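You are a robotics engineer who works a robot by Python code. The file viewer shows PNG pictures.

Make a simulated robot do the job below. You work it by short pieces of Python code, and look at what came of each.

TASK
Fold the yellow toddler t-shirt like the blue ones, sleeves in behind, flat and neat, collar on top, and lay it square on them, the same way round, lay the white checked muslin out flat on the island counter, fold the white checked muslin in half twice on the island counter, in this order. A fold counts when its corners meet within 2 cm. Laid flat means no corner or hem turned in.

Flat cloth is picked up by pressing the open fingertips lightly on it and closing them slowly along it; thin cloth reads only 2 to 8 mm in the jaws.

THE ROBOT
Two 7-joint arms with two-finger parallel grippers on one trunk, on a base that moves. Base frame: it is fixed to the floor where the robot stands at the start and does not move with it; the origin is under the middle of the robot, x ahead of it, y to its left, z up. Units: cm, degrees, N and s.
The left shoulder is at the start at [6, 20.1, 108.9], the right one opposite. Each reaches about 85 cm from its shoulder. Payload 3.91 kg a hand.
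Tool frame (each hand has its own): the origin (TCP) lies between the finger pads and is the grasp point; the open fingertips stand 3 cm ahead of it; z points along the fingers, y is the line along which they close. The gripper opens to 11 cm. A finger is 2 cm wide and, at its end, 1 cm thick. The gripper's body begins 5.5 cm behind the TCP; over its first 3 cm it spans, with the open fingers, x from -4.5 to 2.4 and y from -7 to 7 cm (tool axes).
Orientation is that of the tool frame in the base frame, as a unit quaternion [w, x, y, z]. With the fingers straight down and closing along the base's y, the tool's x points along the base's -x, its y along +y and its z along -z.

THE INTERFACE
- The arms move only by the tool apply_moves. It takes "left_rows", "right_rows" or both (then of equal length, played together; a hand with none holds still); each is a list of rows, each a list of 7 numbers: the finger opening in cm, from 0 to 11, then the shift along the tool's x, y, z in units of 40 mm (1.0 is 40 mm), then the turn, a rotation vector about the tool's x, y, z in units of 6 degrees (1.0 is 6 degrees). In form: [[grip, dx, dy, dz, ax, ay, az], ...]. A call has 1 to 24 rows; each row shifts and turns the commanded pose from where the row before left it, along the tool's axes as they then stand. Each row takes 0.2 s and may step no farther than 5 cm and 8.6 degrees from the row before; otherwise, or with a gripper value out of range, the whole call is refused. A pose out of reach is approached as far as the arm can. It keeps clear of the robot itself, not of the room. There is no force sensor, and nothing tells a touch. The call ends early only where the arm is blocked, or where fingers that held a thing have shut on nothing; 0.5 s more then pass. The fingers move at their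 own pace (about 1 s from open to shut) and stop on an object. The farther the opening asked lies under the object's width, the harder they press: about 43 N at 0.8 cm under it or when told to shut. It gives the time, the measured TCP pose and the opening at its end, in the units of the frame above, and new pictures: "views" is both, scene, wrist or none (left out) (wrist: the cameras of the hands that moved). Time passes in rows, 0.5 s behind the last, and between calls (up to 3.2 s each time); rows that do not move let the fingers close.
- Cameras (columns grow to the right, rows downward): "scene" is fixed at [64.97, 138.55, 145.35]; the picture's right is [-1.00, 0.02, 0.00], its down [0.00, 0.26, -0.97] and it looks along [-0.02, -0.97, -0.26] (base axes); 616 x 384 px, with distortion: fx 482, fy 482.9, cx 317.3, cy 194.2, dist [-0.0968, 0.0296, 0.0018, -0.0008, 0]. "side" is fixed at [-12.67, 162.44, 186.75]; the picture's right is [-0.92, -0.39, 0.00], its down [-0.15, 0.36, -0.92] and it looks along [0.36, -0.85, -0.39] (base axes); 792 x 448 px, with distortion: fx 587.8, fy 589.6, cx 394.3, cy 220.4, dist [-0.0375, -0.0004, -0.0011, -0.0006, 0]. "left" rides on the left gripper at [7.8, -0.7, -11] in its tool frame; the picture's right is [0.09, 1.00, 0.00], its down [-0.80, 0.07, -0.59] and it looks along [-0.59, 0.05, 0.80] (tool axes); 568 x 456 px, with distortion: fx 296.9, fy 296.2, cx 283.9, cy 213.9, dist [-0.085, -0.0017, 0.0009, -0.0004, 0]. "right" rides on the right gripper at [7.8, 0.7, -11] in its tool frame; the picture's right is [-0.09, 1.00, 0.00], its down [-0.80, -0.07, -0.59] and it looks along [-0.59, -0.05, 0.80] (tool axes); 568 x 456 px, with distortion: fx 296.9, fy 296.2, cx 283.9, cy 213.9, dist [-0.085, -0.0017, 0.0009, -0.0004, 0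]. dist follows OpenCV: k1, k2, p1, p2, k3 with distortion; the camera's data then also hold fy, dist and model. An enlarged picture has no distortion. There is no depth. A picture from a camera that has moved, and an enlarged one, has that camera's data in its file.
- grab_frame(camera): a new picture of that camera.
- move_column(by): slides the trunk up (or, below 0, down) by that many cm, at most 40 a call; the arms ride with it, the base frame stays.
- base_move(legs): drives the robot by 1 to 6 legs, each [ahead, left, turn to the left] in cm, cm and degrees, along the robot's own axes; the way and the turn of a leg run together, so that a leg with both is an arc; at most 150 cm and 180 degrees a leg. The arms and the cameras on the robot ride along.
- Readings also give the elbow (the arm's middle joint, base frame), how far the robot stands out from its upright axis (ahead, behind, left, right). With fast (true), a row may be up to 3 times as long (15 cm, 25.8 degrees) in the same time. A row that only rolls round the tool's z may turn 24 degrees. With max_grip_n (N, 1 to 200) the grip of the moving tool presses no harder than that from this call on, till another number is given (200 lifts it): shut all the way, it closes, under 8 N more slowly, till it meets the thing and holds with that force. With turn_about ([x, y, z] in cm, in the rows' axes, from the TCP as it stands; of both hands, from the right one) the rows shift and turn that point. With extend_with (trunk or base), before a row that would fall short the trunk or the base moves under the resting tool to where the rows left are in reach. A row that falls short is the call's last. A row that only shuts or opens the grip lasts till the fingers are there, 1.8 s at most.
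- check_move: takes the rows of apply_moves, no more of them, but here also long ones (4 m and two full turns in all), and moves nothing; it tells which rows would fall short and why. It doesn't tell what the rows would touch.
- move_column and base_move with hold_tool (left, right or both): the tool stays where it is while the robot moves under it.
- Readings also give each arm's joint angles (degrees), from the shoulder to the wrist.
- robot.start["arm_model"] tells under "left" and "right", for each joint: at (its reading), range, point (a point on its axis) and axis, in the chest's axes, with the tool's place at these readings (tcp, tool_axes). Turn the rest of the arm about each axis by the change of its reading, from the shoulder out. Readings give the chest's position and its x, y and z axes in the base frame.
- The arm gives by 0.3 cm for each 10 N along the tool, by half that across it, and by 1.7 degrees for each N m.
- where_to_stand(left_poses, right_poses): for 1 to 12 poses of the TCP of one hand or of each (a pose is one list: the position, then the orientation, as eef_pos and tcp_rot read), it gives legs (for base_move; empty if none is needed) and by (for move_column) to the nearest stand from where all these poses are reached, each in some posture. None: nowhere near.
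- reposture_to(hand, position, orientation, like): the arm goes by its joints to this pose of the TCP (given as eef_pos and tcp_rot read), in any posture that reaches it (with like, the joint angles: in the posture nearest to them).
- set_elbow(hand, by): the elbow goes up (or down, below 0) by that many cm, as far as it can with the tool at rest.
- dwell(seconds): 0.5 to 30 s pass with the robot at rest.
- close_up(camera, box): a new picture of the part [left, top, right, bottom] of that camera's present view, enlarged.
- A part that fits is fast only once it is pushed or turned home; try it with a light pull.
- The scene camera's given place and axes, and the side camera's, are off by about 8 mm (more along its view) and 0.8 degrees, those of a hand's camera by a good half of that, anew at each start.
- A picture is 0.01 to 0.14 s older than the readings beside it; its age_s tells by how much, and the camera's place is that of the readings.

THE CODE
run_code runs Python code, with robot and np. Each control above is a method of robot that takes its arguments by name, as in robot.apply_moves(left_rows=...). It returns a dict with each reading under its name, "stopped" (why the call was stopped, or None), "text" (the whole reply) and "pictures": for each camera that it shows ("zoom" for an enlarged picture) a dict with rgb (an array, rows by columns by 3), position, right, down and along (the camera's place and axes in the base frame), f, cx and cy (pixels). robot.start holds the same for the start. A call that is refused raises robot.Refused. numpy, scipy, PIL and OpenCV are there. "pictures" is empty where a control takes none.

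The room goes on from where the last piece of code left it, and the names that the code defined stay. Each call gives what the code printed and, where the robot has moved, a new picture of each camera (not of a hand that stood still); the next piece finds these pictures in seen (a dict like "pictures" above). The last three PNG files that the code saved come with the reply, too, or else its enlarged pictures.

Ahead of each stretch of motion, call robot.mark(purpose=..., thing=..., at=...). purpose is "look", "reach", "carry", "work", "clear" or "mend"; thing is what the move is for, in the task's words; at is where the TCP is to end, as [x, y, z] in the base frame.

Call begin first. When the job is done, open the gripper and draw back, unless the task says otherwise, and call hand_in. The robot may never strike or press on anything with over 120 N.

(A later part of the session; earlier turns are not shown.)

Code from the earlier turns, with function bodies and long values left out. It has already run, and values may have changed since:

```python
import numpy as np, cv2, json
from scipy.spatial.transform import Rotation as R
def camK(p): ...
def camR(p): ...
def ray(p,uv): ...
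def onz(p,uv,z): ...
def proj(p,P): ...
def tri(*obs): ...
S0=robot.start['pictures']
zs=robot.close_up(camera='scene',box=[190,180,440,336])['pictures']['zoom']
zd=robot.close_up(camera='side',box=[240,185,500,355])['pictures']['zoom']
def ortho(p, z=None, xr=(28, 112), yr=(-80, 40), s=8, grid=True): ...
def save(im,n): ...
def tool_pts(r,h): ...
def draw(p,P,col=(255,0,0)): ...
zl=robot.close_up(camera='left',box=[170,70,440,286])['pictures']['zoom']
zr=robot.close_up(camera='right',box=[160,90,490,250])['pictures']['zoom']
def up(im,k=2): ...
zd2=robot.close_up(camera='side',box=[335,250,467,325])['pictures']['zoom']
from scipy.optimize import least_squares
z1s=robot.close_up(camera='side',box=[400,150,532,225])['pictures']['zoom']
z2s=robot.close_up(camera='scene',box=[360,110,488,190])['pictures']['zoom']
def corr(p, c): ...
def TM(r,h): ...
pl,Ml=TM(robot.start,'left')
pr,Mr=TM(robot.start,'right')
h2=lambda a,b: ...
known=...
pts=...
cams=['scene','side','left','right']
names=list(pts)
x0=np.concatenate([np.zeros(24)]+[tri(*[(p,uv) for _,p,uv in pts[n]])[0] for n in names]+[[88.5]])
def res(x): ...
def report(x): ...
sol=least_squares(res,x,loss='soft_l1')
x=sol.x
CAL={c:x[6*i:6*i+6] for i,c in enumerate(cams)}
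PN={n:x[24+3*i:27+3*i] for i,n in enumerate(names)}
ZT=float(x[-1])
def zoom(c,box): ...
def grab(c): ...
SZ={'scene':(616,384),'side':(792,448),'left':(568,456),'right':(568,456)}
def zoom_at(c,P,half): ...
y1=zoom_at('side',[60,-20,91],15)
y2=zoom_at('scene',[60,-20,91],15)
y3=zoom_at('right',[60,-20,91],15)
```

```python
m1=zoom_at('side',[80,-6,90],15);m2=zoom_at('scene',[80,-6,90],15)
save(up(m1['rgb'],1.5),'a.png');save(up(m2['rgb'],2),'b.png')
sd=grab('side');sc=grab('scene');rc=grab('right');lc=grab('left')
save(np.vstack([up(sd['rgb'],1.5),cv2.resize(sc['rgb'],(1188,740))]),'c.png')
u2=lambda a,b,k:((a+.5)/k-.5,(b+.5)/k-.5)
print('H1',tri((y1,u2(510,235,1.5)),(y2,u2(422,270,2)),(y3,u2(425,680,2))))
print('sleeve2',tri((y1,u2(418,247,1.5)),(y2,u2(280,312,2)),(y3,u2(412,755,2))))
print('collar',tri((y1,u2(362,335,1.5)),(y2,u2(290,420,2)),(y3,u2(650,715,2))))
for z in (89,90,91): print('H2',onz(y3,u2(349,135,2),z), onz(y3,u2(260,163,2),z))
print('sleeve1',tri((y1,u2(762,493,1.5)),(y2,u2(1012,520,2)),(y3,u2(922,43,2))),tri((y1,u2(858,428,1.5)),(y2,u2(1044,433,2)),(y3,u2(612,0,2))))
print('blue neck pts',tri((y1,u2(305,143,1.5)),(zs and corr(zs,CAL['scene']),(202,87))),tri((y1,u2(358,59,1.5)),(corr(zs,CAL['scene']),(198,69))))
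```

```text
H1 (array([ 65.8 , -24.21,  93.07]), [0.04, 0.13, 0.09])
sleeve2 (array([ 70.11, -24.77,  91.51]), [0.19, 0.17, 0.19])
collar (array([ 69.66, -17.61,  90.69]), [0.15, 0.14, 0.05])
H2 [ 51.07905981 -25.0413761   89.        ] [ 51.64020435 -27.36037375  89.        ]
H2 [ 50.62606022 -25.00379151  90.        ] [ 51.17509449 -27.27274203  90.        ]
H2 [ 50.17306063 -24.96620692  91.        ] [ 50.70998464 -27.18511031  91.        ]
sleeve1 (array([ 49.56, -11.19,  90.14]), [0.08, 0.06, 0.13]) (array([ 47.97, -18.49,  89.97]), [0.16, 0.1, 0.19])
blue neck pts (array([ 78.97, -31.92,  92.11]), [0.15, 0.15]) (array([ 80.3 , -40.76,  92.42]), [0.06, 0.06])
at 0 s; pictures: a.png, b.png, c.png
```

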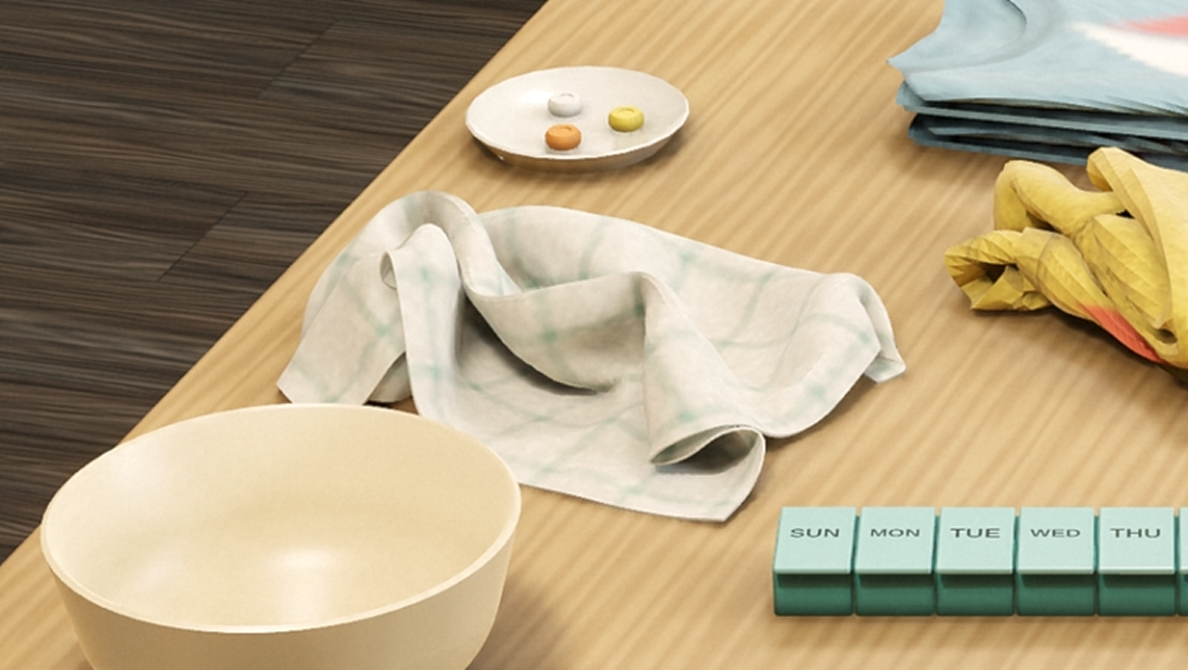

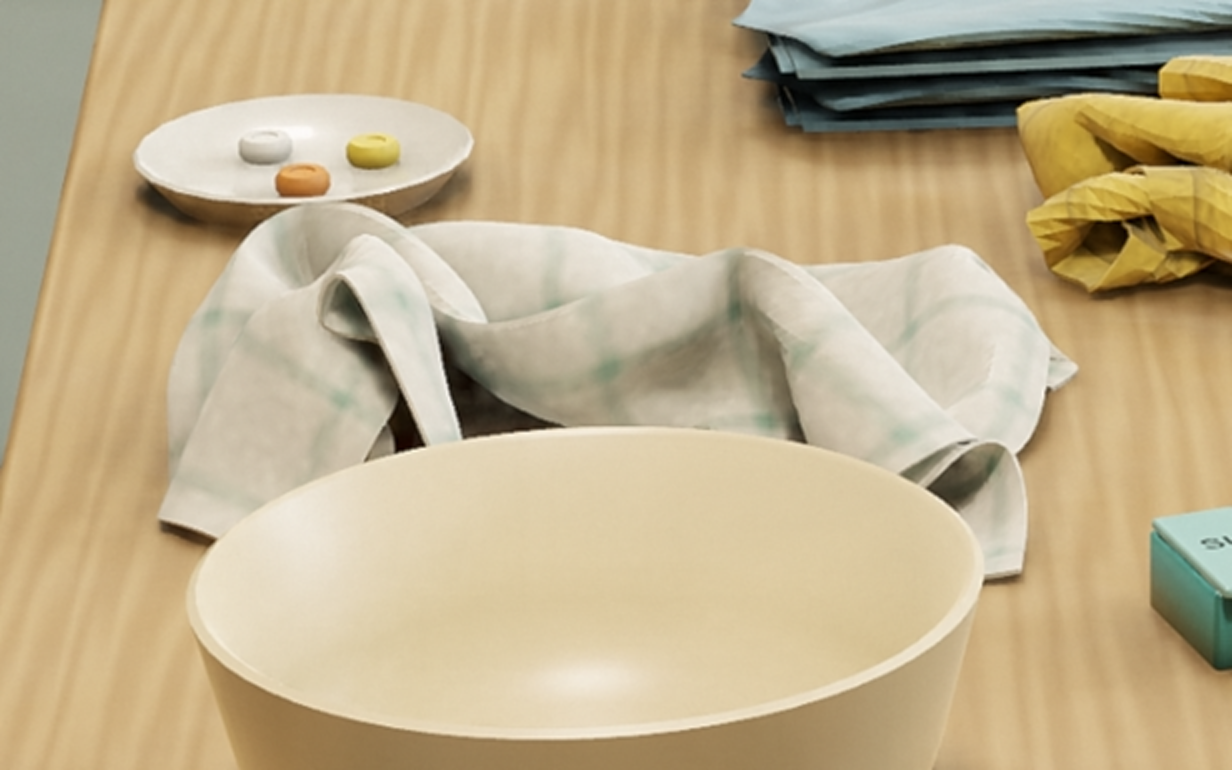

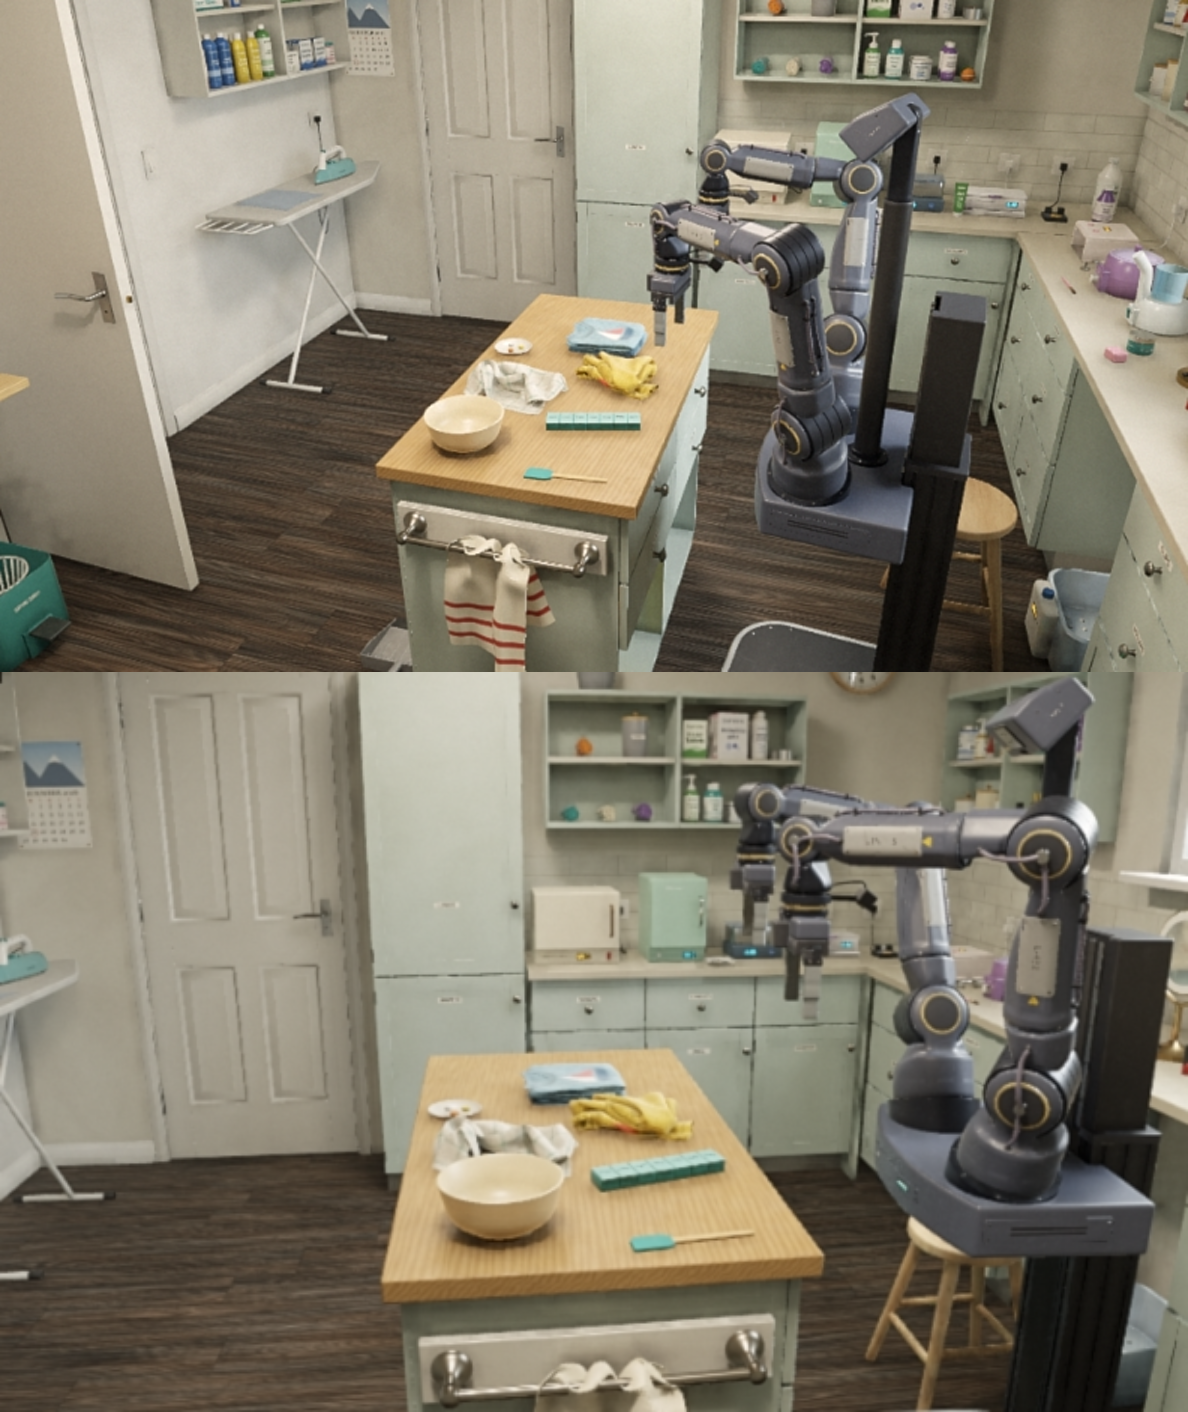

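```python
zb=zoom('side',[400,250,750,448])
for z in (15,20,25,30,35):
    print(z,onz(zb,(178,447),z).round(1),onz(zb,(198,395),z).round(1),onz(zb,(280,367),z).round(1),onz(zb,(410,399),z).round(1))
print('stool leg top', tri((sd,u2(985,510,1.5)),(sc,(497,291))))
print('trunk',tri((sd,u2(760,530,1.5)),(sc,((972)/1.9286,(1255-672)/1.927))))
print('muslin c1',tri((m1,u2(724,520,1.5)),(m2,u2(1022,573,2))))
print('muslin c2',tri((m1,u2(904,371,1.5)),(m2,u2(1076,369,2))))
print('muslin c3',tri((m1,u2(278,386,1.5)),(m2,u2(160,520,2))))
print('plate',tri((m1,u2(565,103,1.5)),(m2,u2(265,143,2))),onz(m2,u2(303,150,2),90.3), onz(m2,u2(135,158,2),90.3))
for z in(95,96,97): print('bowl',onz(m1,u2(281,517,1.5),z),onz(m2,u2(586,583,2),z),onz(m2,u2(188,600,2),z))
save(ortho(rc,92.3,xr=(42,85),yr=(-55,0),s=18),'a.png')
bz=zoom_at('side',[70,-38,92],16)
save(ortho(bz,92.3,xr=(52,90),yr=(-55,-22),s=24),'b.png')
```

```text
15 [25.7 -7.6 15. ] [ 25.7 -21.2  15. ] [ 13.3 -34.3  15. ] [-10.1 -35.   15. ]
20 [24.6 -2.7 20. ] [ 24.6 -15.9  20. ] [ 12.6 -28.5  20. ] [-10.2 -29.3  20. ]
25 [23.5  2.3 25. ] [ 23.5 -10.5  25. ] [ 11.8 -22.8  25. ] [-10.3 -23.5  25. ]
30 [22.4  7.3 30. ] [22.4 -5.1 30. ] [ 11.1 -17.   30. ] [-10.4 -17.7  30. ]
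35 [21.3 12.2 35. ] [21.3  0.2 35. ] [ 10.3 -11.3  35. ] [-10.4 -12.   35. ]
stool leg top (array([-34.16, -88.96,  31.29]), [1.22, 1.22])
trunk (array([13.03, 22.97, 85.05]), [0.22, 0.22])
muslin c1 (array([69.23,  4.48, 89.24]), [0.03, 0.03])
muslin c2 (array([68.14, -9.77, 89.14]), [0.01, 0.01])
muslin c3 (array([91.08,  0.97, 89.18]), [0.06, 0.06])
plate (array([ 92.69, -26.89,  89.83]), [0.07, 0.07]) [ 91.28695346 -25.04011357  90.3       ] [ 96.12033357 -24.33200004  90.3       ]
bowl [79.4117587  19.65126472 95.        ] [78.41213167 18.7304205  95.        ] [87.03241561 19.61160898 95.        ]
bowl [78.41095293 21.21180203 96.        ] [78.14796776 21.09563131 96.        ] [86.5965201  21.95926492 96.        ]
bowl [77.41014715 22.77233934 97.        ] [77.88380386 23.46084211 97.        ] [86.1606246  24.30692086 97.        ]
at 0 s; pictures: a.png, b.png
```

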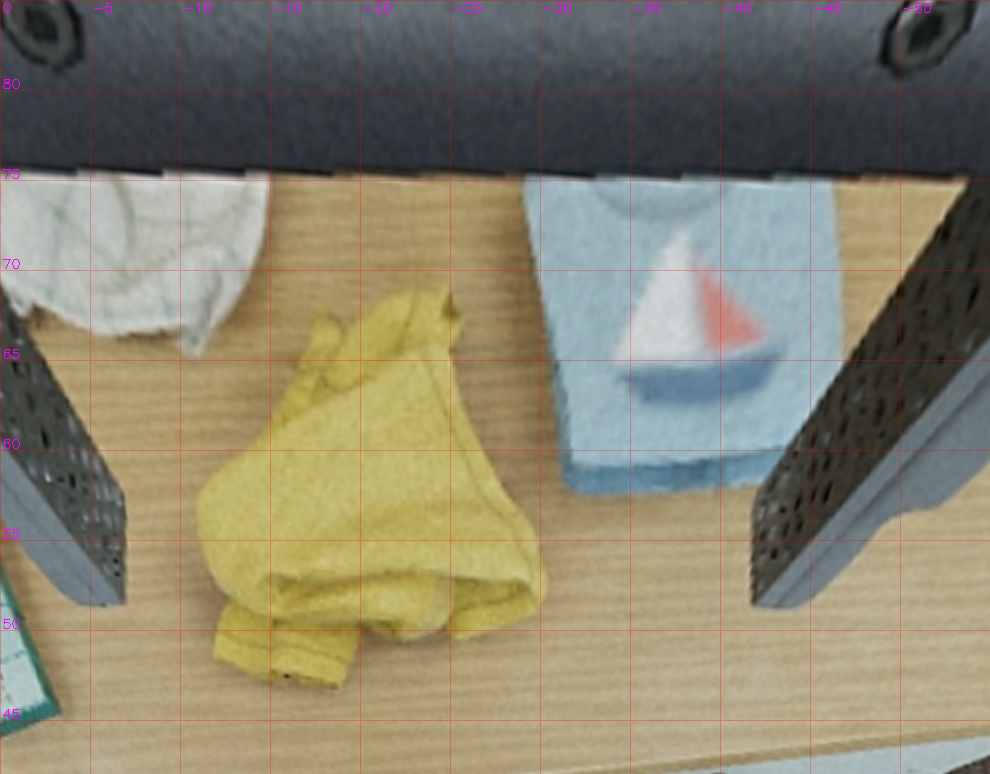

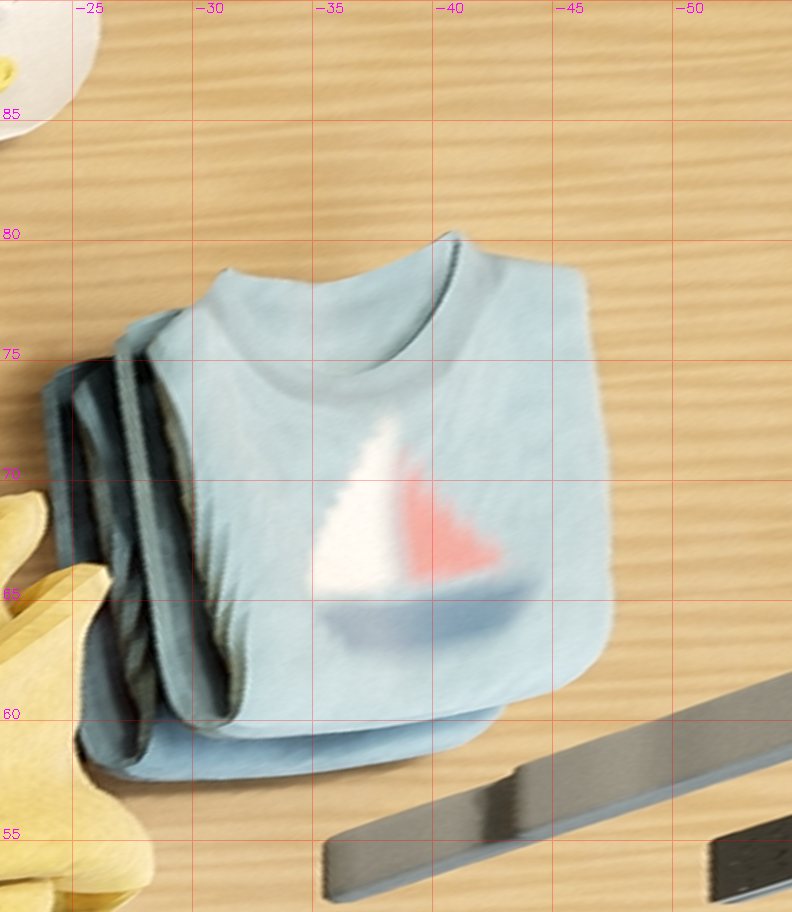

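```python
from scipy.interpolate import PchipInterpolator, CubicSpline
from scipy.spatial.transform import Slerp, RotationSpline
print('stool feet',onz(sc,(451,357),0).round(),onz(sc,(481,381),0).round(),onz(sd,(655,340),45).round(),onz(sd,(655,340),55).round())
O=PN['nl'][:2].copy(); ea=(PN['fl']-PN['nl'])[:2]; ea/=np.linalg.norm(ea); HD=np.degrees(np.arctan2(ea[1],ea[0])); eb=np.array([ea[1],-ea[0]])
EA=np.r_[ea,0];EB=np.r_[eb,0];EZ=np.array([0,0,1.])
def W(a,b,h=0): return np.r_[O+a*ea+b*eb,ZT+h]      # counter frame -> base frame
def AB(P):
    P=np.array(P,float);return np.array([(P[:2]-O)@ea,(P[:2]-O)@eb,P[2]-ZT]).round(2)
def V(a,b,h): return a*EA+b*EB+h*EZ
DOWN=np.array([[-1,0,0],[0,1,0],[0,0,-1.]]).T
def ori(yaw=0,tilt=0,tdir=0):
    # yaw: about vertical from the counter's axes (ccw +); then the fingers lean by tilt toward the bearing tdir (0 = away, 90 = left)
    M=R.from_euler('z',HD+yaw,degrees=True).as_matrix()@DOWN
    t=np.radians(HD+tdir);d=np.array([np.cos(t),np.sin(t),0]);ax=np.cross([0,0,-1.],d)
    return R.from_rotvec(ax*np.radians(tilt)).as_matrix()@M
def quat(M): q=R.from_matrix(M).as_quat();return [float(q[3]),float(q[0]),float(q[1]),float(q[2])]
last=robot.start
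cmd={}
def sync(r,hands=('left','right')):
    for h in hands:
        p,M=TM(r,h); g=cmd[h][2] if h in cmd else 11.
        cmd[h]=[p,M,g]
sync(last)
def path(h,wps,start=None):
    # wps: (rows, pos or None, M or None, grip or None)
    p0,M0,g0=start or cmd[h];T=[0];P=[p0];Ms=[M0];G=[g0]
    for n,p,M,g in wps:
        T.append(T[-1]+n);P.append(P[-1] if p is None else np.array(p,float));Ms.append(Ms[-1] if M is None else M);G.append(G[-1] if g is None else g)
    T=np.array(T,float);t=np.arange(1,int(T[-1])+1)
    Tp=np.r_[T[0]-1,T,T[-1]+1]
    Pc=np.array(P)@np.array([EA,EB,EZ]).T
    pp=PchipInterpolator(Tp,np.vstack([Pc[0],Pc,Pc[-1]]))(t)@np.array([EA,EB,EZ]) if SMOOTH else np.stack([np.interp(t,T,np.array(P)[:,i]) for i in range(3)],1)
    mm=Slerp(T,R.from_matrix(np.array(Ms)))(t).as_matrix();gg=np.interp(t,T,G)
    return [[a,b,float(c)] for a,b,c in zip(pp,mm,gg)]
SMOOTH=True
def torows(poses,start):
    p,M,_=start;rows=[]
    for q,N,g in poses:
        d=M.T@(q-p)/4;rv=np.degrees(R.from_matrix(M.T@N).as_rotvec())/6
        rows.append([round(float(np.clip(g,0,11)),3)]+[round(float(v),5) for v in np.r_[d,rv]]);p,M=q,N
    return rows
def mx(rows):
    a=np.array(rows);return round(float(np.linalg.norm(a[:,1:4],axis=1).max()*4),2),round(float(np.linalg.norm(a[:,4:],axis=1).max()*6),2)
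def status(r):
    for h in('left','right'):
        p,M=TM(r,h);e=p-cmd[h][0]
        print(h,'ab',AB(p),'err',np.round([e@EA,e@EB,e[2]],2),'ang %.1f'%np.degrees(R.from_matrix(M.T@cmd[h][1]).magnitude()),'w',r[h+'_gripper_width'],'q',np.round(r[h+'_joint angles']).astype(int).tolist(),'elb',AB(r[h+'_elbow']).round())
    print('t',r['time_s'],'stopped',r['stopped'],'chest z',r['chest position'][2])
def go(L=None,Rr=None,check=False,poses=False,quiet=False,**kw):
    global last
    ps={}
    if L is not None: ps['left']=L if poses else path('left',L)
    if Rr is not None: ps['right']=Rr if poses else path('right',Rr)
    n=max(len(v) for v in ps.values())
    for h in ps: ps[h]=ps[h]+[ps[h][-1]]*(n-len(ps[h]))
    rows={h:torows(ps[h],cmd[h]) for h in ps}
    lim=(15,25.8) if kw.get('fast') else (5,8.6)
    for h in rows:
        m=mx(rows[h])
        if check: print(h,n,'rows, max step',m)
        elif m[0]>lim[0] or m[1]>lim[1]: raise ValueError(('step too long',h,m))
    if check:
        k=int(np.ceil(n/24));idx=list(range(k-1,n,k))
        if idx[-1]!=n-1: idx.append(n-1)
        r=robot.check_move(**{h+'_rows':torows([ps[h][i] for i in idx[-24:]],cmd[h]) for h in ps});print(r['text']);return r
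    for i in range(0,n,24):
        r=robot.apply_moves(**{h+'_rows':rows[h][i:i+24] for h in rows},**kw);last=r
        for h in ps: cmd[h]=list(ps[h][min(i+23,n-1)])
        if r['stopped'] or 'short' in r['text']:
            print(r['text']);break
    if not quiet: status(r)
    return r
def mark(p,t,at): robot.mark(purpose=p,thing=t,at=[round(float(v),1) for v in at])
for n in 'ABCDE': print(n,AB(PN[n]))
print(HD,AB([59.3,-31,92]),AB([77.5,-28.5,92]),AB([61,-47.5,92]),AB([78.8,-46.2,92]),'bowl',AB([78.3,21.1,96]),'plate',AB([91.3,-25,90]))
print('robot',AB([.2,-.12,0]),W(-28.5,45))
print('H1',AB([65.8,-24.2,93.07]),'H2',AB([50.6,-25,90]),'c2',AB([68.14,-9.77,89.14]))
```

```text
stool feet [ -9. -79.   0.] [-18. -58.   0.] [-32. -64.  45.] [-31. -48.  55.]
A [ 7.04 32.56  2.41]
B [ 5.77 27.96  2.42]
C [27.12 26.98  2.41]
D [25.86 22.42  2.39]
E [7.37 6.63 0.77]
6.522183236260393 [16.26 62.9   3.22] [34.62 62.49  3.22] [16.07 79.49  3.22] [33.9  80.22  3.22] bowl [41.05 13.3   7.22] plate [48.73 60.58  1.22]
robot [-38.95  25.51 -88.78] [ 12.79912781 -18.29515328  88.77878981]
H1 [23.49 56.89  4.29] H2 [ 8.29 55.96  1.22] c2 [27.45 42.82  0.36]
at 0 s; pictures: none, as the robot has not moved
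```

```python
s1=zoom('scene',[420,260,616,384]);s2=zoom('side',[540,300,792,448])
save(up(s1['rgb'],1.5),'a.png');save(up(s2['rgb'],1.2),'b.png')
```

```text
at 0 s; pictures: a.png, b.png
```

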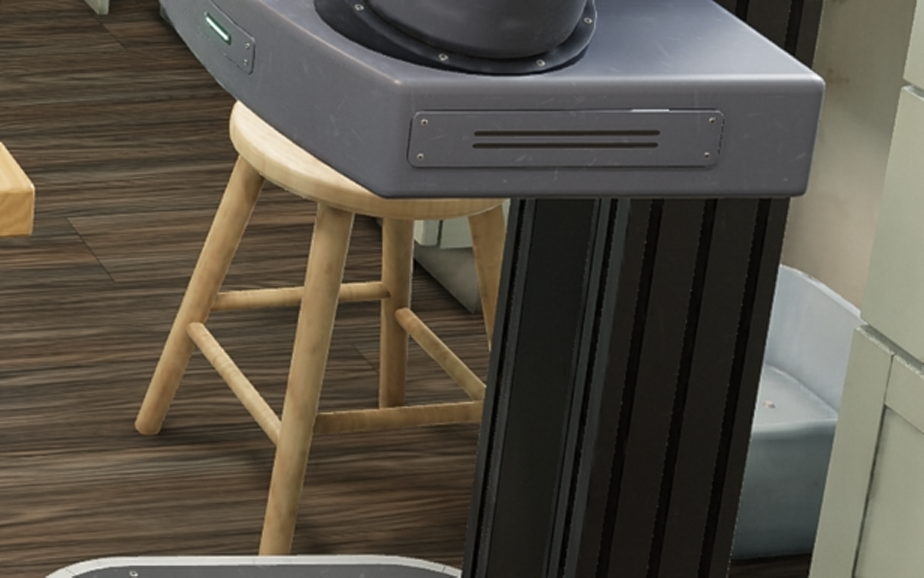

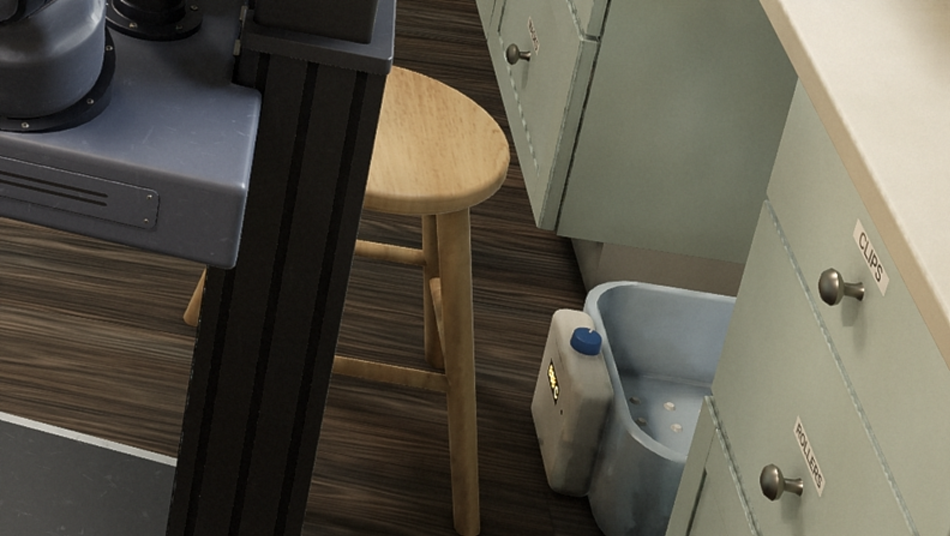

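```python
f1=onz(s1,u2(147,430,1.5),0);f2=onz(s1,u2(392,404,1.5),0);f1b=onz(s2,u2(191,320,1.2),0);f3=onz(s2,u2(467,531,1.2),0);f2b=onz(s2,u2(435,366,1.2),0)
print(f1,f1b,f2,f2b,f3, 'hidden',f1+f3-f2b)
print(tri((s1,u2(195,330,1.5)),(s2,u2(191,320,1.2))))
```

```text
[ -9.13261906 -79.62065246   0.        ] [ -9.01135994 -79.83324086   0.        ] [-40.22779933 -84.62809661   0.        ] [-39.72527106 -82.63507446   0.        ] [-43.52999535 -53.05378862   0.        ] hidden [-12.93734336 -50.03936662   0.        ]
(array([ -8.03, -57.89,  21.84]), [4.15, 4.15])
at 0 s; pictures: none, as the robot has not moved
```

```python
for z in (18,20,22,24,26,28,30):
    print(z,[onz(s1,u2(*uv,1.5),z).round(1)[:2].tolist() for uv in[(45,577),(90,559),(275,555),(390,558),(460,571)]],[onz(zb,uv,z).round(1)[:2].tolist() for uv in[(178,447),(198,395),(240,365),(280,367),(410,399)]])
```

```text
18 [[16.3, -29.7], [11.4, -32.2], [-6.2, -32.6], [-16.8, -32.0], [-22.6, -30.1]] [[25.1, -4.7], [25.1, -18.0], [19.8, -28.5], [12.9, -30.8], [-10.2, -31.6]]
20 [[17.0, -27.0], [12.3, -29.5], [-5.0, -29.9], [-15.5, -29.4], [-21.2, -27.4]] [[24.6, -2.7], [24.6, -15.9], [19.5, -26.2], [12.6, -28.5], [-10.2, -29.3]]
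22 [[17.8, -24.4], [13.1, -26.9], [-3.9, -27.2], [-14.2, -26.7], [-19.8, -24.8]] [[24.2, -0.7], [24.2, -13.7], [19.1, -24.0], [12.3, -26.2], [-10.2, -27.0]]
24 [[18.6, -21.8], [14.0, -24.2], [-2.8, -24.6], [-13.0, -24.0], [-18.5, -22.2]] [[23.7, 1.3], [23.7, -11.6], [18.7, -21.7], [12.0, -23.9], [-10.3, -24.7]]
26 [[19.3, -19.2], [14.8, -21.5], [-1.7, -21.9], [-11.7, -21.4], [-17.1, -19.5]] [[23.3, 3.3], [23.3, -9.4], [18.3, -19.4], [11.7, -21.6], [-10.3, -22.4]]
28 [[20.1, -16.5], [15.6, -18.9], [-0.6, -19.2], [-10.4, -18.7], [-15.7, -16.9]] [[22.8, 5.3], [22.8, -7.3], [17.9, -17.2], [11.4, -19.3], [-10.3, -20.1]]
30 [[20.9, -13.9], [16.5, -16.2], [0.6, -16.5], [-9.1, -16.0], [-14.3, -14.3]] [[22.4, 7.3], [22.4, -5.1], [17.5, -14.9], [11.1, -17.0], [-10.4, -17.7]]
at 0 s; pictures: none, as the robot has not moved
```

```python
tgt=W(-27.5,44.5);print(tgt)
x0_,y0_,h0=robot.start['robot x, y, heading'];turn=HD-h0;hm=np.radians(h0+turn/2);d=tgt[:2]-[x0_,y0_]
leg=[float(d@[np.cos(hm),np.sin(hm)]),float(d@[-np.sin(hm),np.cos(hm)]),float(turn)];print(leg)
mark('reach','white checked muslin',[52,-37,124.7])
r=robot.base_move(legs=[leg]);print(r['text']);last=r;sync(r);status(r)
print(AB(r['robot x, y, heading'][:2]+[0]))
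```

```text
[ 13.73586182 -17.68480141  88.77878981]
[12.466781761844176, -18.339060948142546, 6.222183236260393]
time_s: 2.0
left_eef_pos: [48.76, -3.7, 119.9]
left_tcp_rot: [0.0, -0.056, 0.998, 0.001]
left_gripper_width: 11.02
left_joint angles: [-35.1, 10.5, -1.2, 92.6, -16.4, 88.4, 36.0]
left_elbow: [21.4, 11.7, 141.3]
right_eef_pos: [53.84, -36.82, 124.73]
right_tcp_rot: [-0.001, -0.055, 0.998, 0.001]
right_gripper_width: 11.02
right_joint angles: [2.3, 3.3, 19.9, 83.8, -20.3, 98.8, 15.5]
right_elbow: [25.0, -48.2, 140.5]
trunk travel left (down, up): [-53.3, 5.7]
robot x, y, heading: [13.8, -17.79, 6.4]
stands out: [42.0, 29.0, 36.0, 39.0]
chest position: [13.77, -17.58, 108.85]
chest axes: [[0.9938, 0.1112, -0.0015], [-0.1112, 0.9938, 0.0006], [0.0016, -0.0004, 1.0]]
left ab [ 8.89 34.58 31.12] err [0. 0. 0.] ang 0.0 w 11.02 q [-35, 10, -1, 93, -16, 88, 36] elb [-17.  16.  53.]
right ab [10.17 68.07 35.95] err [0. 0. 0.] ang 0.0 w 11.02 q [2, 3, 20, 84, -20, 99, 16] elb [-20.  76.  52.]
t 2.0 stopped None chest z 108.85
[-27.45  44.61 -88.78]
at 2 s; pictures: scene, right, left, side
```

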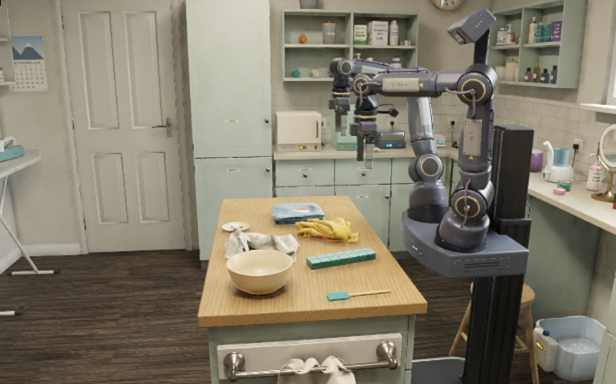

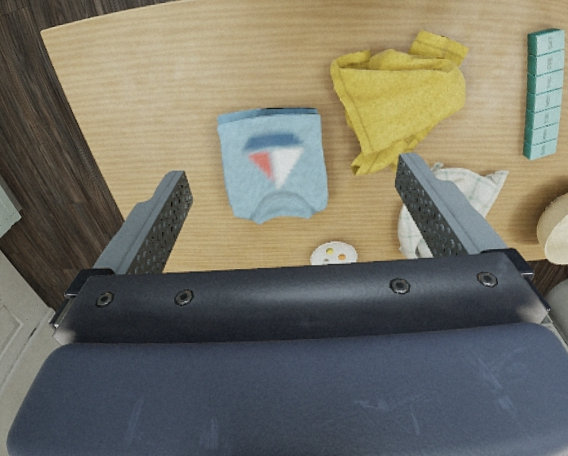

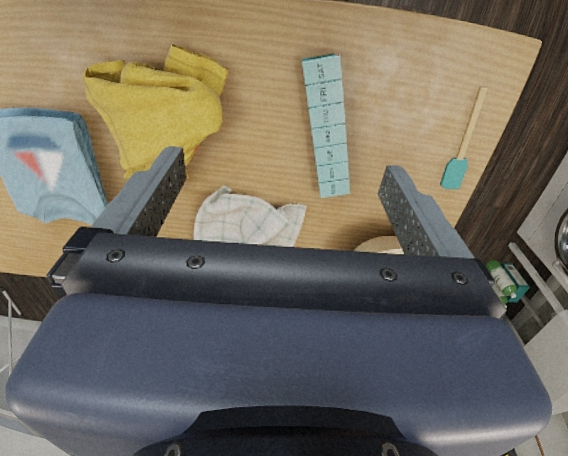

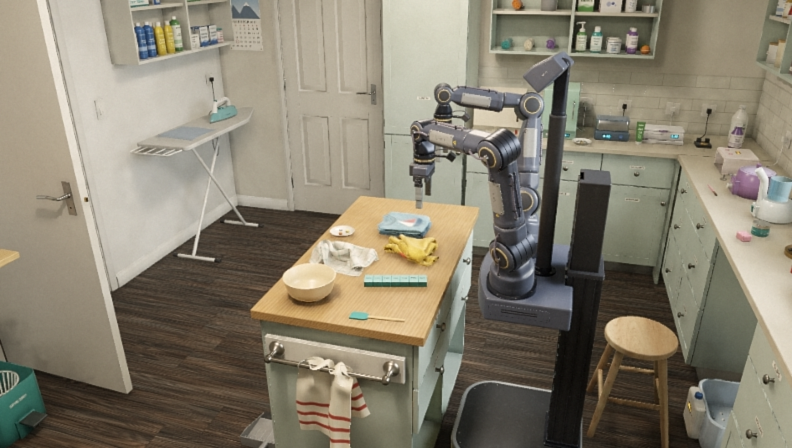

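```python
def top(p,h=0.2,ar=(-4,58),br=(0,104),s=10,grid=True):
    Wd=int((br[1]-br[0])*s);H=int((ar[1]-ar[0])*s)
    bb=br[0]+(np.arange(Wd)+.5)/s; aa=ar[1]-(np.arange(H)+.5)/s
    A,B=np.meshgrid(aa,bb,indexing='ij')
    P=np.c_[O+A.reshape(-1,1)*ea+B.reshape(-1,1)*eb,np.full(A.size,ZT+h)]
    uv=proj(p,P).astype(np.float32)
    im=cv2.remap(p['rgb'],uv[:,0].reshape(H,Wd),uv[:,1].reshape(H,Wd),cv2.INTER_CUBIC)
    if grid:
        ov=im.copy();st=10 if s<12 else 5
        As=range(int(np.ceil(ar[0]/st))*st,int(ar[1])+1,st);Bs=range(int(np.ceil(br[0]/st))*st,int(br[1])+1,st)
        for a in As: r=int((ar[1]-a)*s); cv2.line(ov,(0,r),(Wd,r),(255,0,0),1)
        for b in Bs: c=int((b-br[0])*s); cv2.line(ov,(c,0),(c,H),(255,0,0),1)
        im=cv2.addWeighted(im,.75,ov,.25,0)
        for a in As: cv2.putText(im,str(a),(2,int((ar[1]-a)*s)-2),0,.45,(255,0,255),1)
        for b in Bs: cv2.putText(im,str(b),(int((b-br[0])*s)+2,12),0,.45,(255,0,255),1)
    return im
r1=zoom_at('right',W(22,62,3),24);l1=zoom_at('left',W(20,42,2),24)
stackpic=zoom_at('right',W(26,71,3),14)
save(top(stackpic,3.5,(10,42),(56,88),28),'a.png');save(top(l1,1,(0,42),(18,68),22),'b.png')
y4=zoom_at('right',W(15,54,3),15);save(up(y4['rgb'],2),'c.png')
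```

```text
at 2 s; pictures: a.png, b.png, c.png
```

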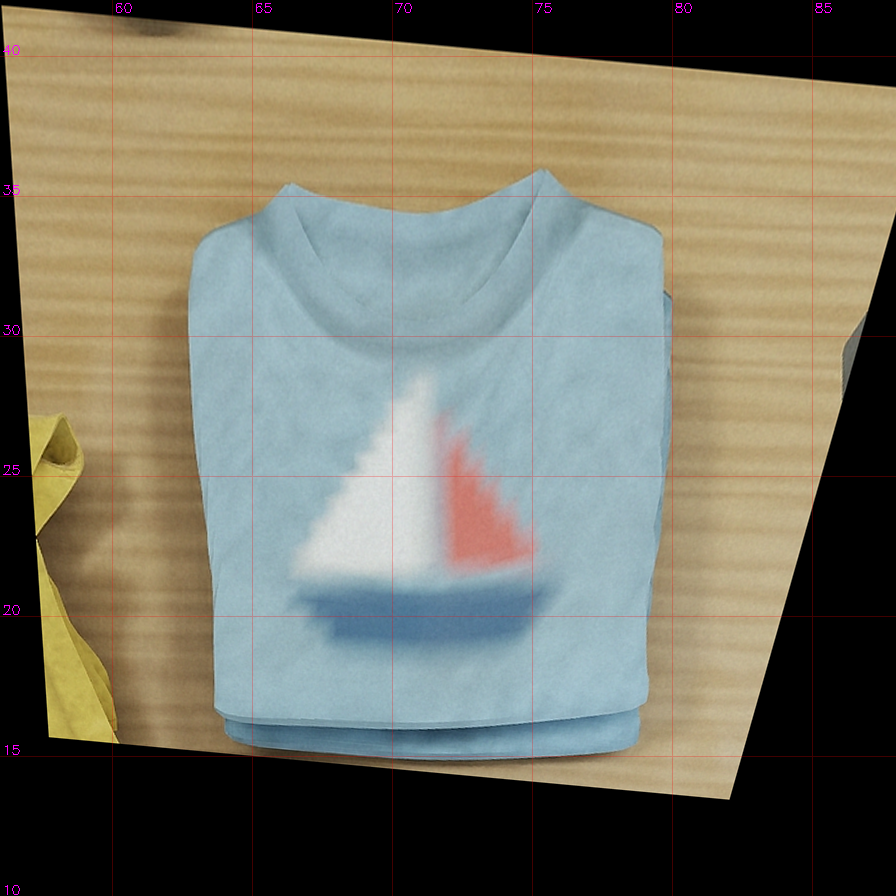

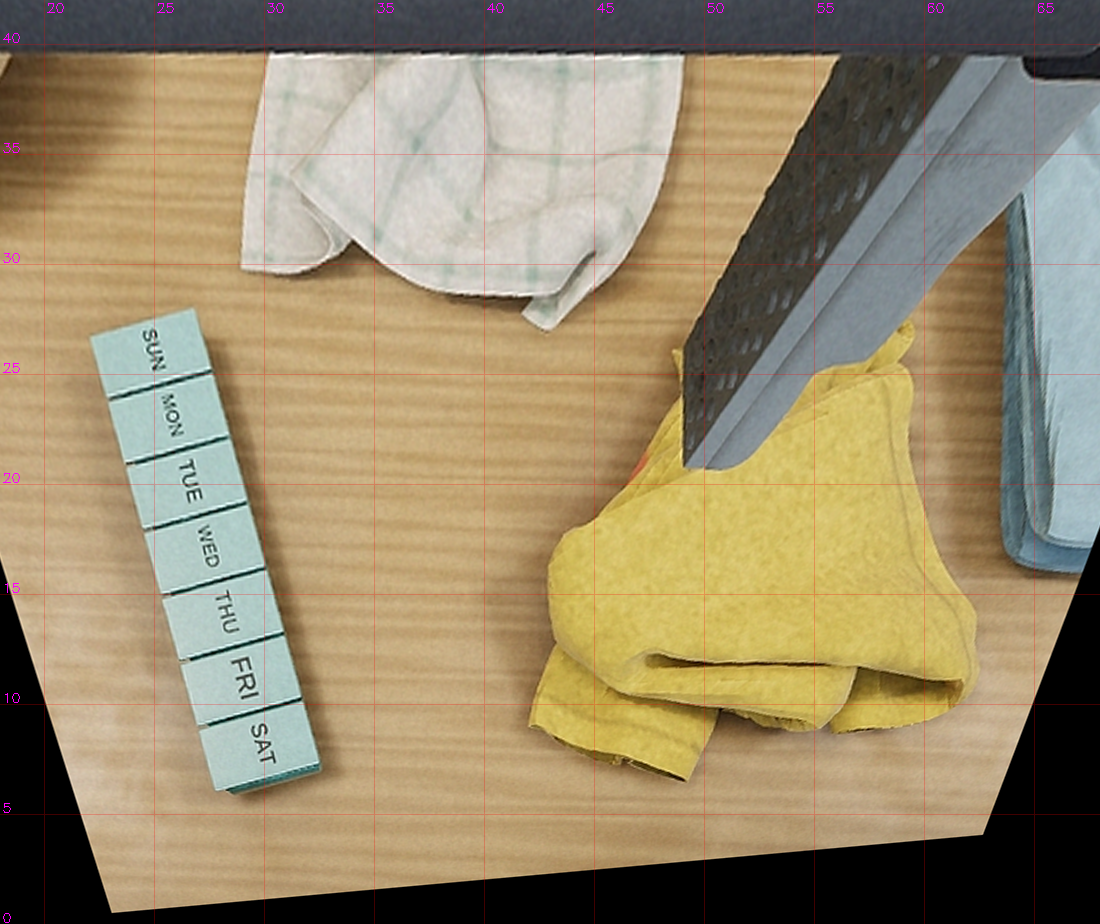

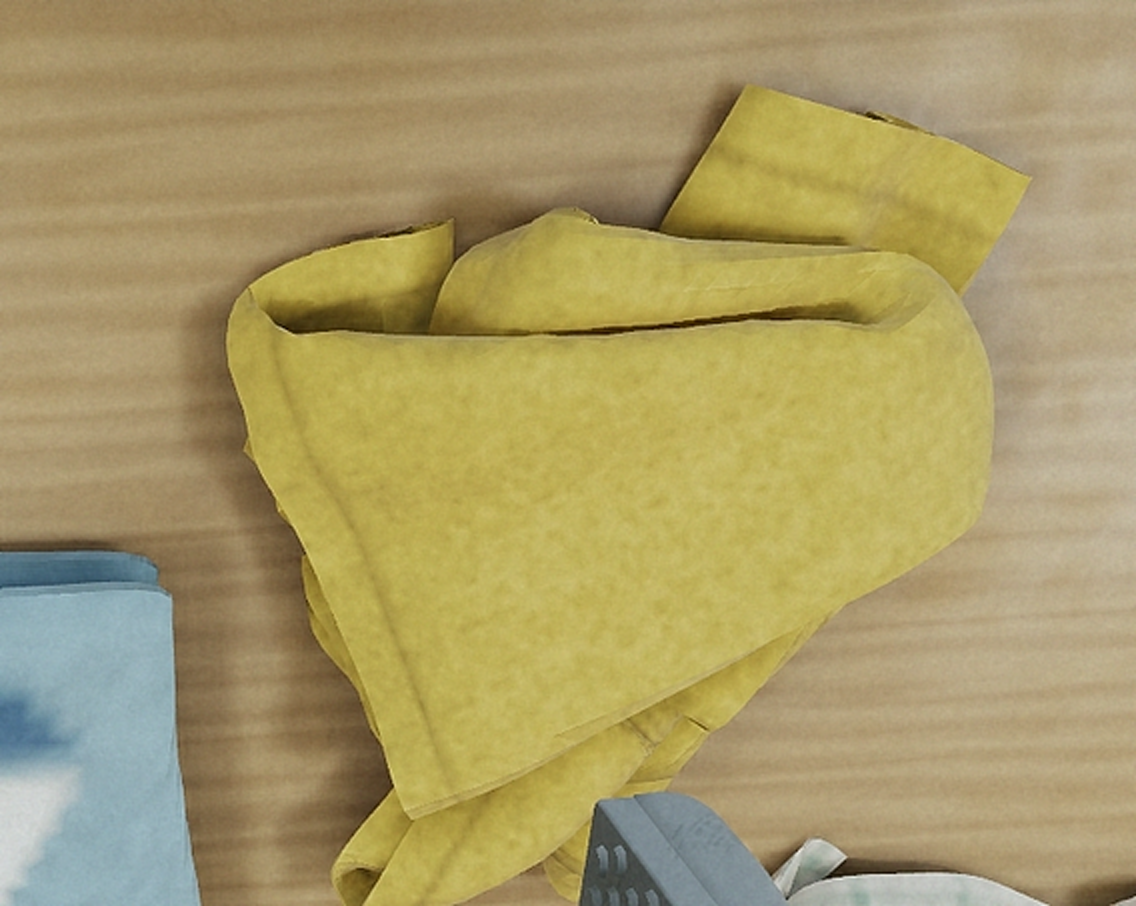

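```python
PB=(PN['A']+PN['B']+PN['C']+PN['D'])/4;pb=AB(PB);dv=(PN['C']+PN['D']-PN['A']-PN['B']);PBY=np.degrees(np.arctan2(dv[1],dv[0]))-HD;print(pb,PBY)
mark('reach','pill box',W(pb[0],pb[1],3.5))
r=go(L=[(8,W(pb[0],pb[1],10),ori(PBY),7.5),(4,W(pb[0],pb[1],3.5),None,7.5)])
print(r['text'])
```

```text
[16.45 27.48  2.41] 15.477607571256488
left ab [16.35 27.49  3.57] err [-0.1   0.01  0.07] ang 0.4 w 7.45 q [-16, 35, -12, 108, -20, 40, 37] elb [-3. 20. 48.]
right ab [10.09 68.02 35.99] err [-0.08 -0.05  0.04] ang 0.0 w 11.02 q [2, 3, 20, 84, -20, 99, 16] elb [-20.  76.  52.]
t 5.6 stopped None chest z 108.85
time_s: 5.6
left_eef_pos: [55.37, 4.2, 92.35]
left_tcp_rot: [0.002, -0.188, 0.982, -0.001]
left_gripper_width: 7.45
left_joint angles: [-16.3, 35.4, -12.5, 108.5, -19.9, 40.3, 36.9]
left_elbow: [35.5, 9.5, 136.6]
right_eef_pos: [53.75, -36.78, 124.77]
right_tcp_rot: [-0.001, -0.055, 0.998, 0.001]
right_gripper_width: 11.02
right_joint angles: [2.3, 3.1, 19.9, 83.9, -20.3, 98.8, 15.5]
right_elbow: [24.9, -48.2, 140.6]
left joints allow a turn about the tool's z of: [240.0, -200.0]
trunk travel left (down, up): [-53.3, 5.7]
robot x, y, heading: [13.79, -17.78, 6.4]
stands out: [49.0, 29.0, 30.0, 39.0]
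chest position: [13.77, -17.54, 108.85]
chest axes: [[0.9938, 0.1112, -0.0016], [-0.1112, 0.9938, 0.0003], [0.0016, -0.0001, 1.0]]
at 6 s; pictures: scene, left, side
```

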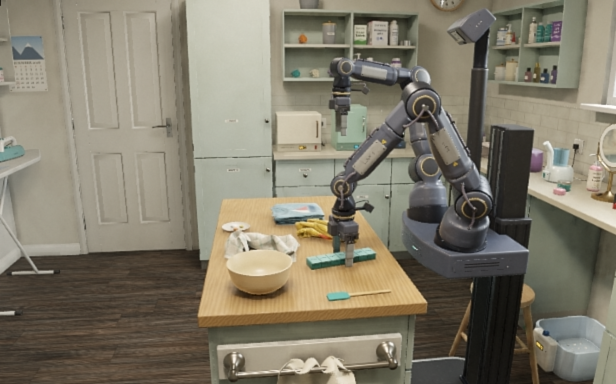

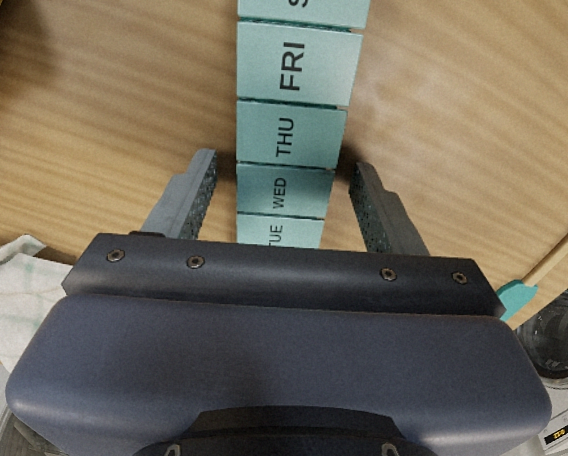

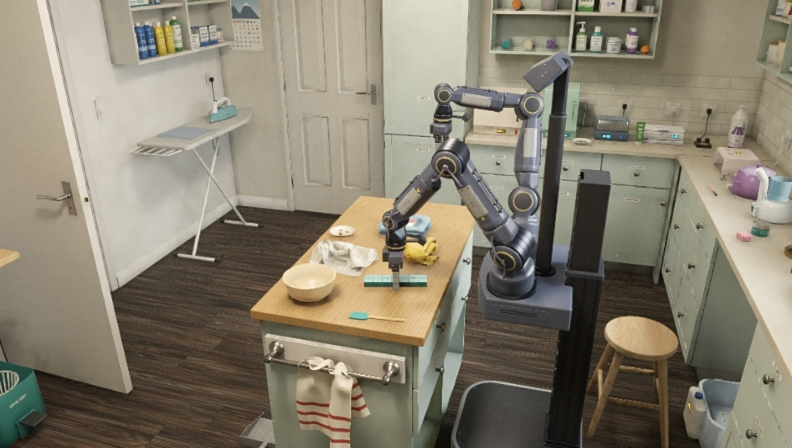

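```python
r=go(L=[(1,None,None,0),(2,None,None,0)],max_grip_n=12)
if 4.0<r['left_gripper_width']<5.2:
    mark('carry','pill box',W(16.5,13.5,3.5))
    r=go(L=[(2,W(pb[0],pb[1]-1,5.5),None,0),(4,W(16.5,14.3,5.5),ori(5),0),(3,W(16.5,13.5,3.45),None,0)])
```

```text
left ab [16.3  27.46  3.57] err [-0.15 -0.02  0.07] ang 0.2 w 4.76 q [-16, 35, -12, 108, -20, 40, 37] elb [-3. 20. 48.]
right ab [10.09 68.02 35.99] err [-0.08 -0.05  0.04] ang 0.0 w 11.02 q [2, 3, 20, 84, -20, 99, 16] elb [-20.  76.  52.]
t 8.6 stopped None chest z 108.86
time_s: 10.3
left_eef_pos: [54.38, 12.93, 94.38]
left_tcp_rot: [0.0, -0.136, 0.991, -0.001]
left_gripper_width: 3.3
left_joint angles: [-4.5, 28.6, -12.0, 107.1, -20.4, 44.5, 17.8]
left_elbow: [32.3, 13.9, 137.2]
right_eef_pos: [53.75, -36.75, 124.77]
right_tcp_rot: [-0.001, -0.055, 0.998, 0.001]
right_gripper_width: 11.02
right_joint angles: [2.3, 3.2, 19.9, 83.9, -20.3, 98.8, 15.5]
right_elbow: [24.9, -48.2, 140.6]
left joints allow a turn about the tool's z of: [220.0, -220.0]
trunk travel left (down, up): [-53.3, 5.7]
robot x, y, heading: [13.79, -17.78, 6.4]
stands out: [49.0, 29.0, 35.0, 39.0]
chest position: [13.76, -17.52, 108.85]
chest axes: [[0.9938, 0.1112, -0.0015], [-0.1112, 0.9938, 0.0], [0.0015, 0.0001, 1.0]]
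stopped in row 5 (left hand): the held thing left the tool; the commanded pose is now the measured one
left ab [16.36 18.7   5.6 ] err [-0.14  5.2   2.15] ang 4.1 w 3.3 q [-4, 29, -12, 107, -20, 44, 18] elb [-5. 15. 48.]
right ab [10.09 67.99 35.99] err [-0.08 -0.08  0.04] ang 0.0 w 11.02 q [2, 3, 20, 84, -20, 99, 16] elb [-20.  76.  52.]
t 10.3 stopped stopped in row 5 (left hand): the held thing left the tool; the commanded pose is now the measured one chest z 108.85
at 10 s; pictures: scene, left, side
```

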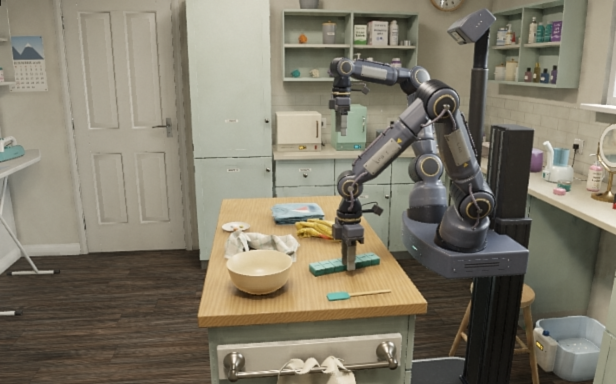

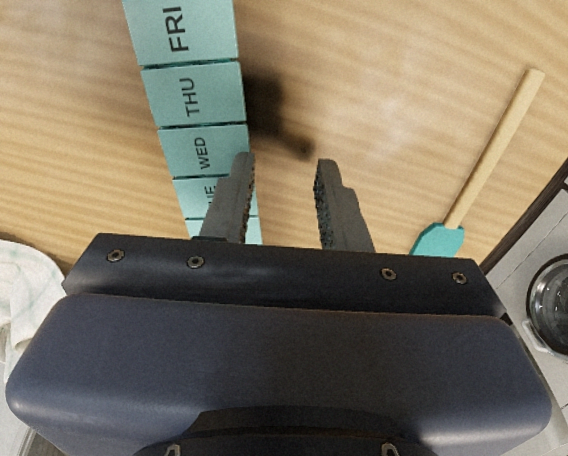

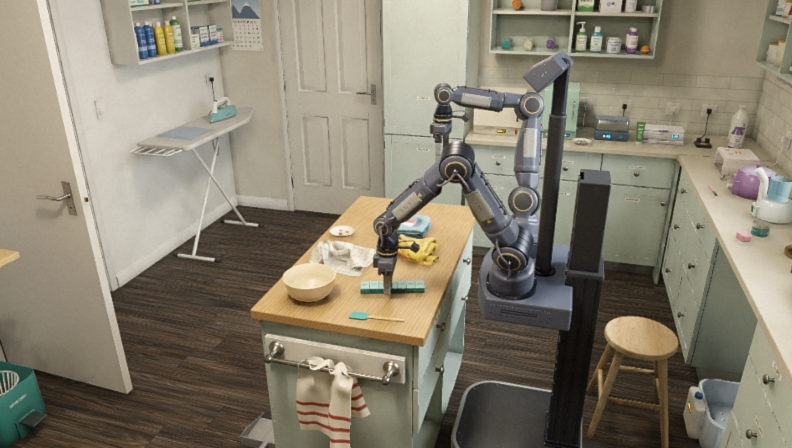

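```python
sync(last);cmd['left'][2]=3.3
p1=zoom_at('side',W(16,22,1),14);p2=zoom_at('scene',W(16,22,1),14);lc=grab('left')
save(up(p1['rgb'],1.3),'a.png');save(up(p2['rgb'],1.7),'b.png');save(top(lc,2.41,(0,30),(8,34),30),'c.png')
```

```text
at 12 s; pictures: a.png, b.png, c.png
```

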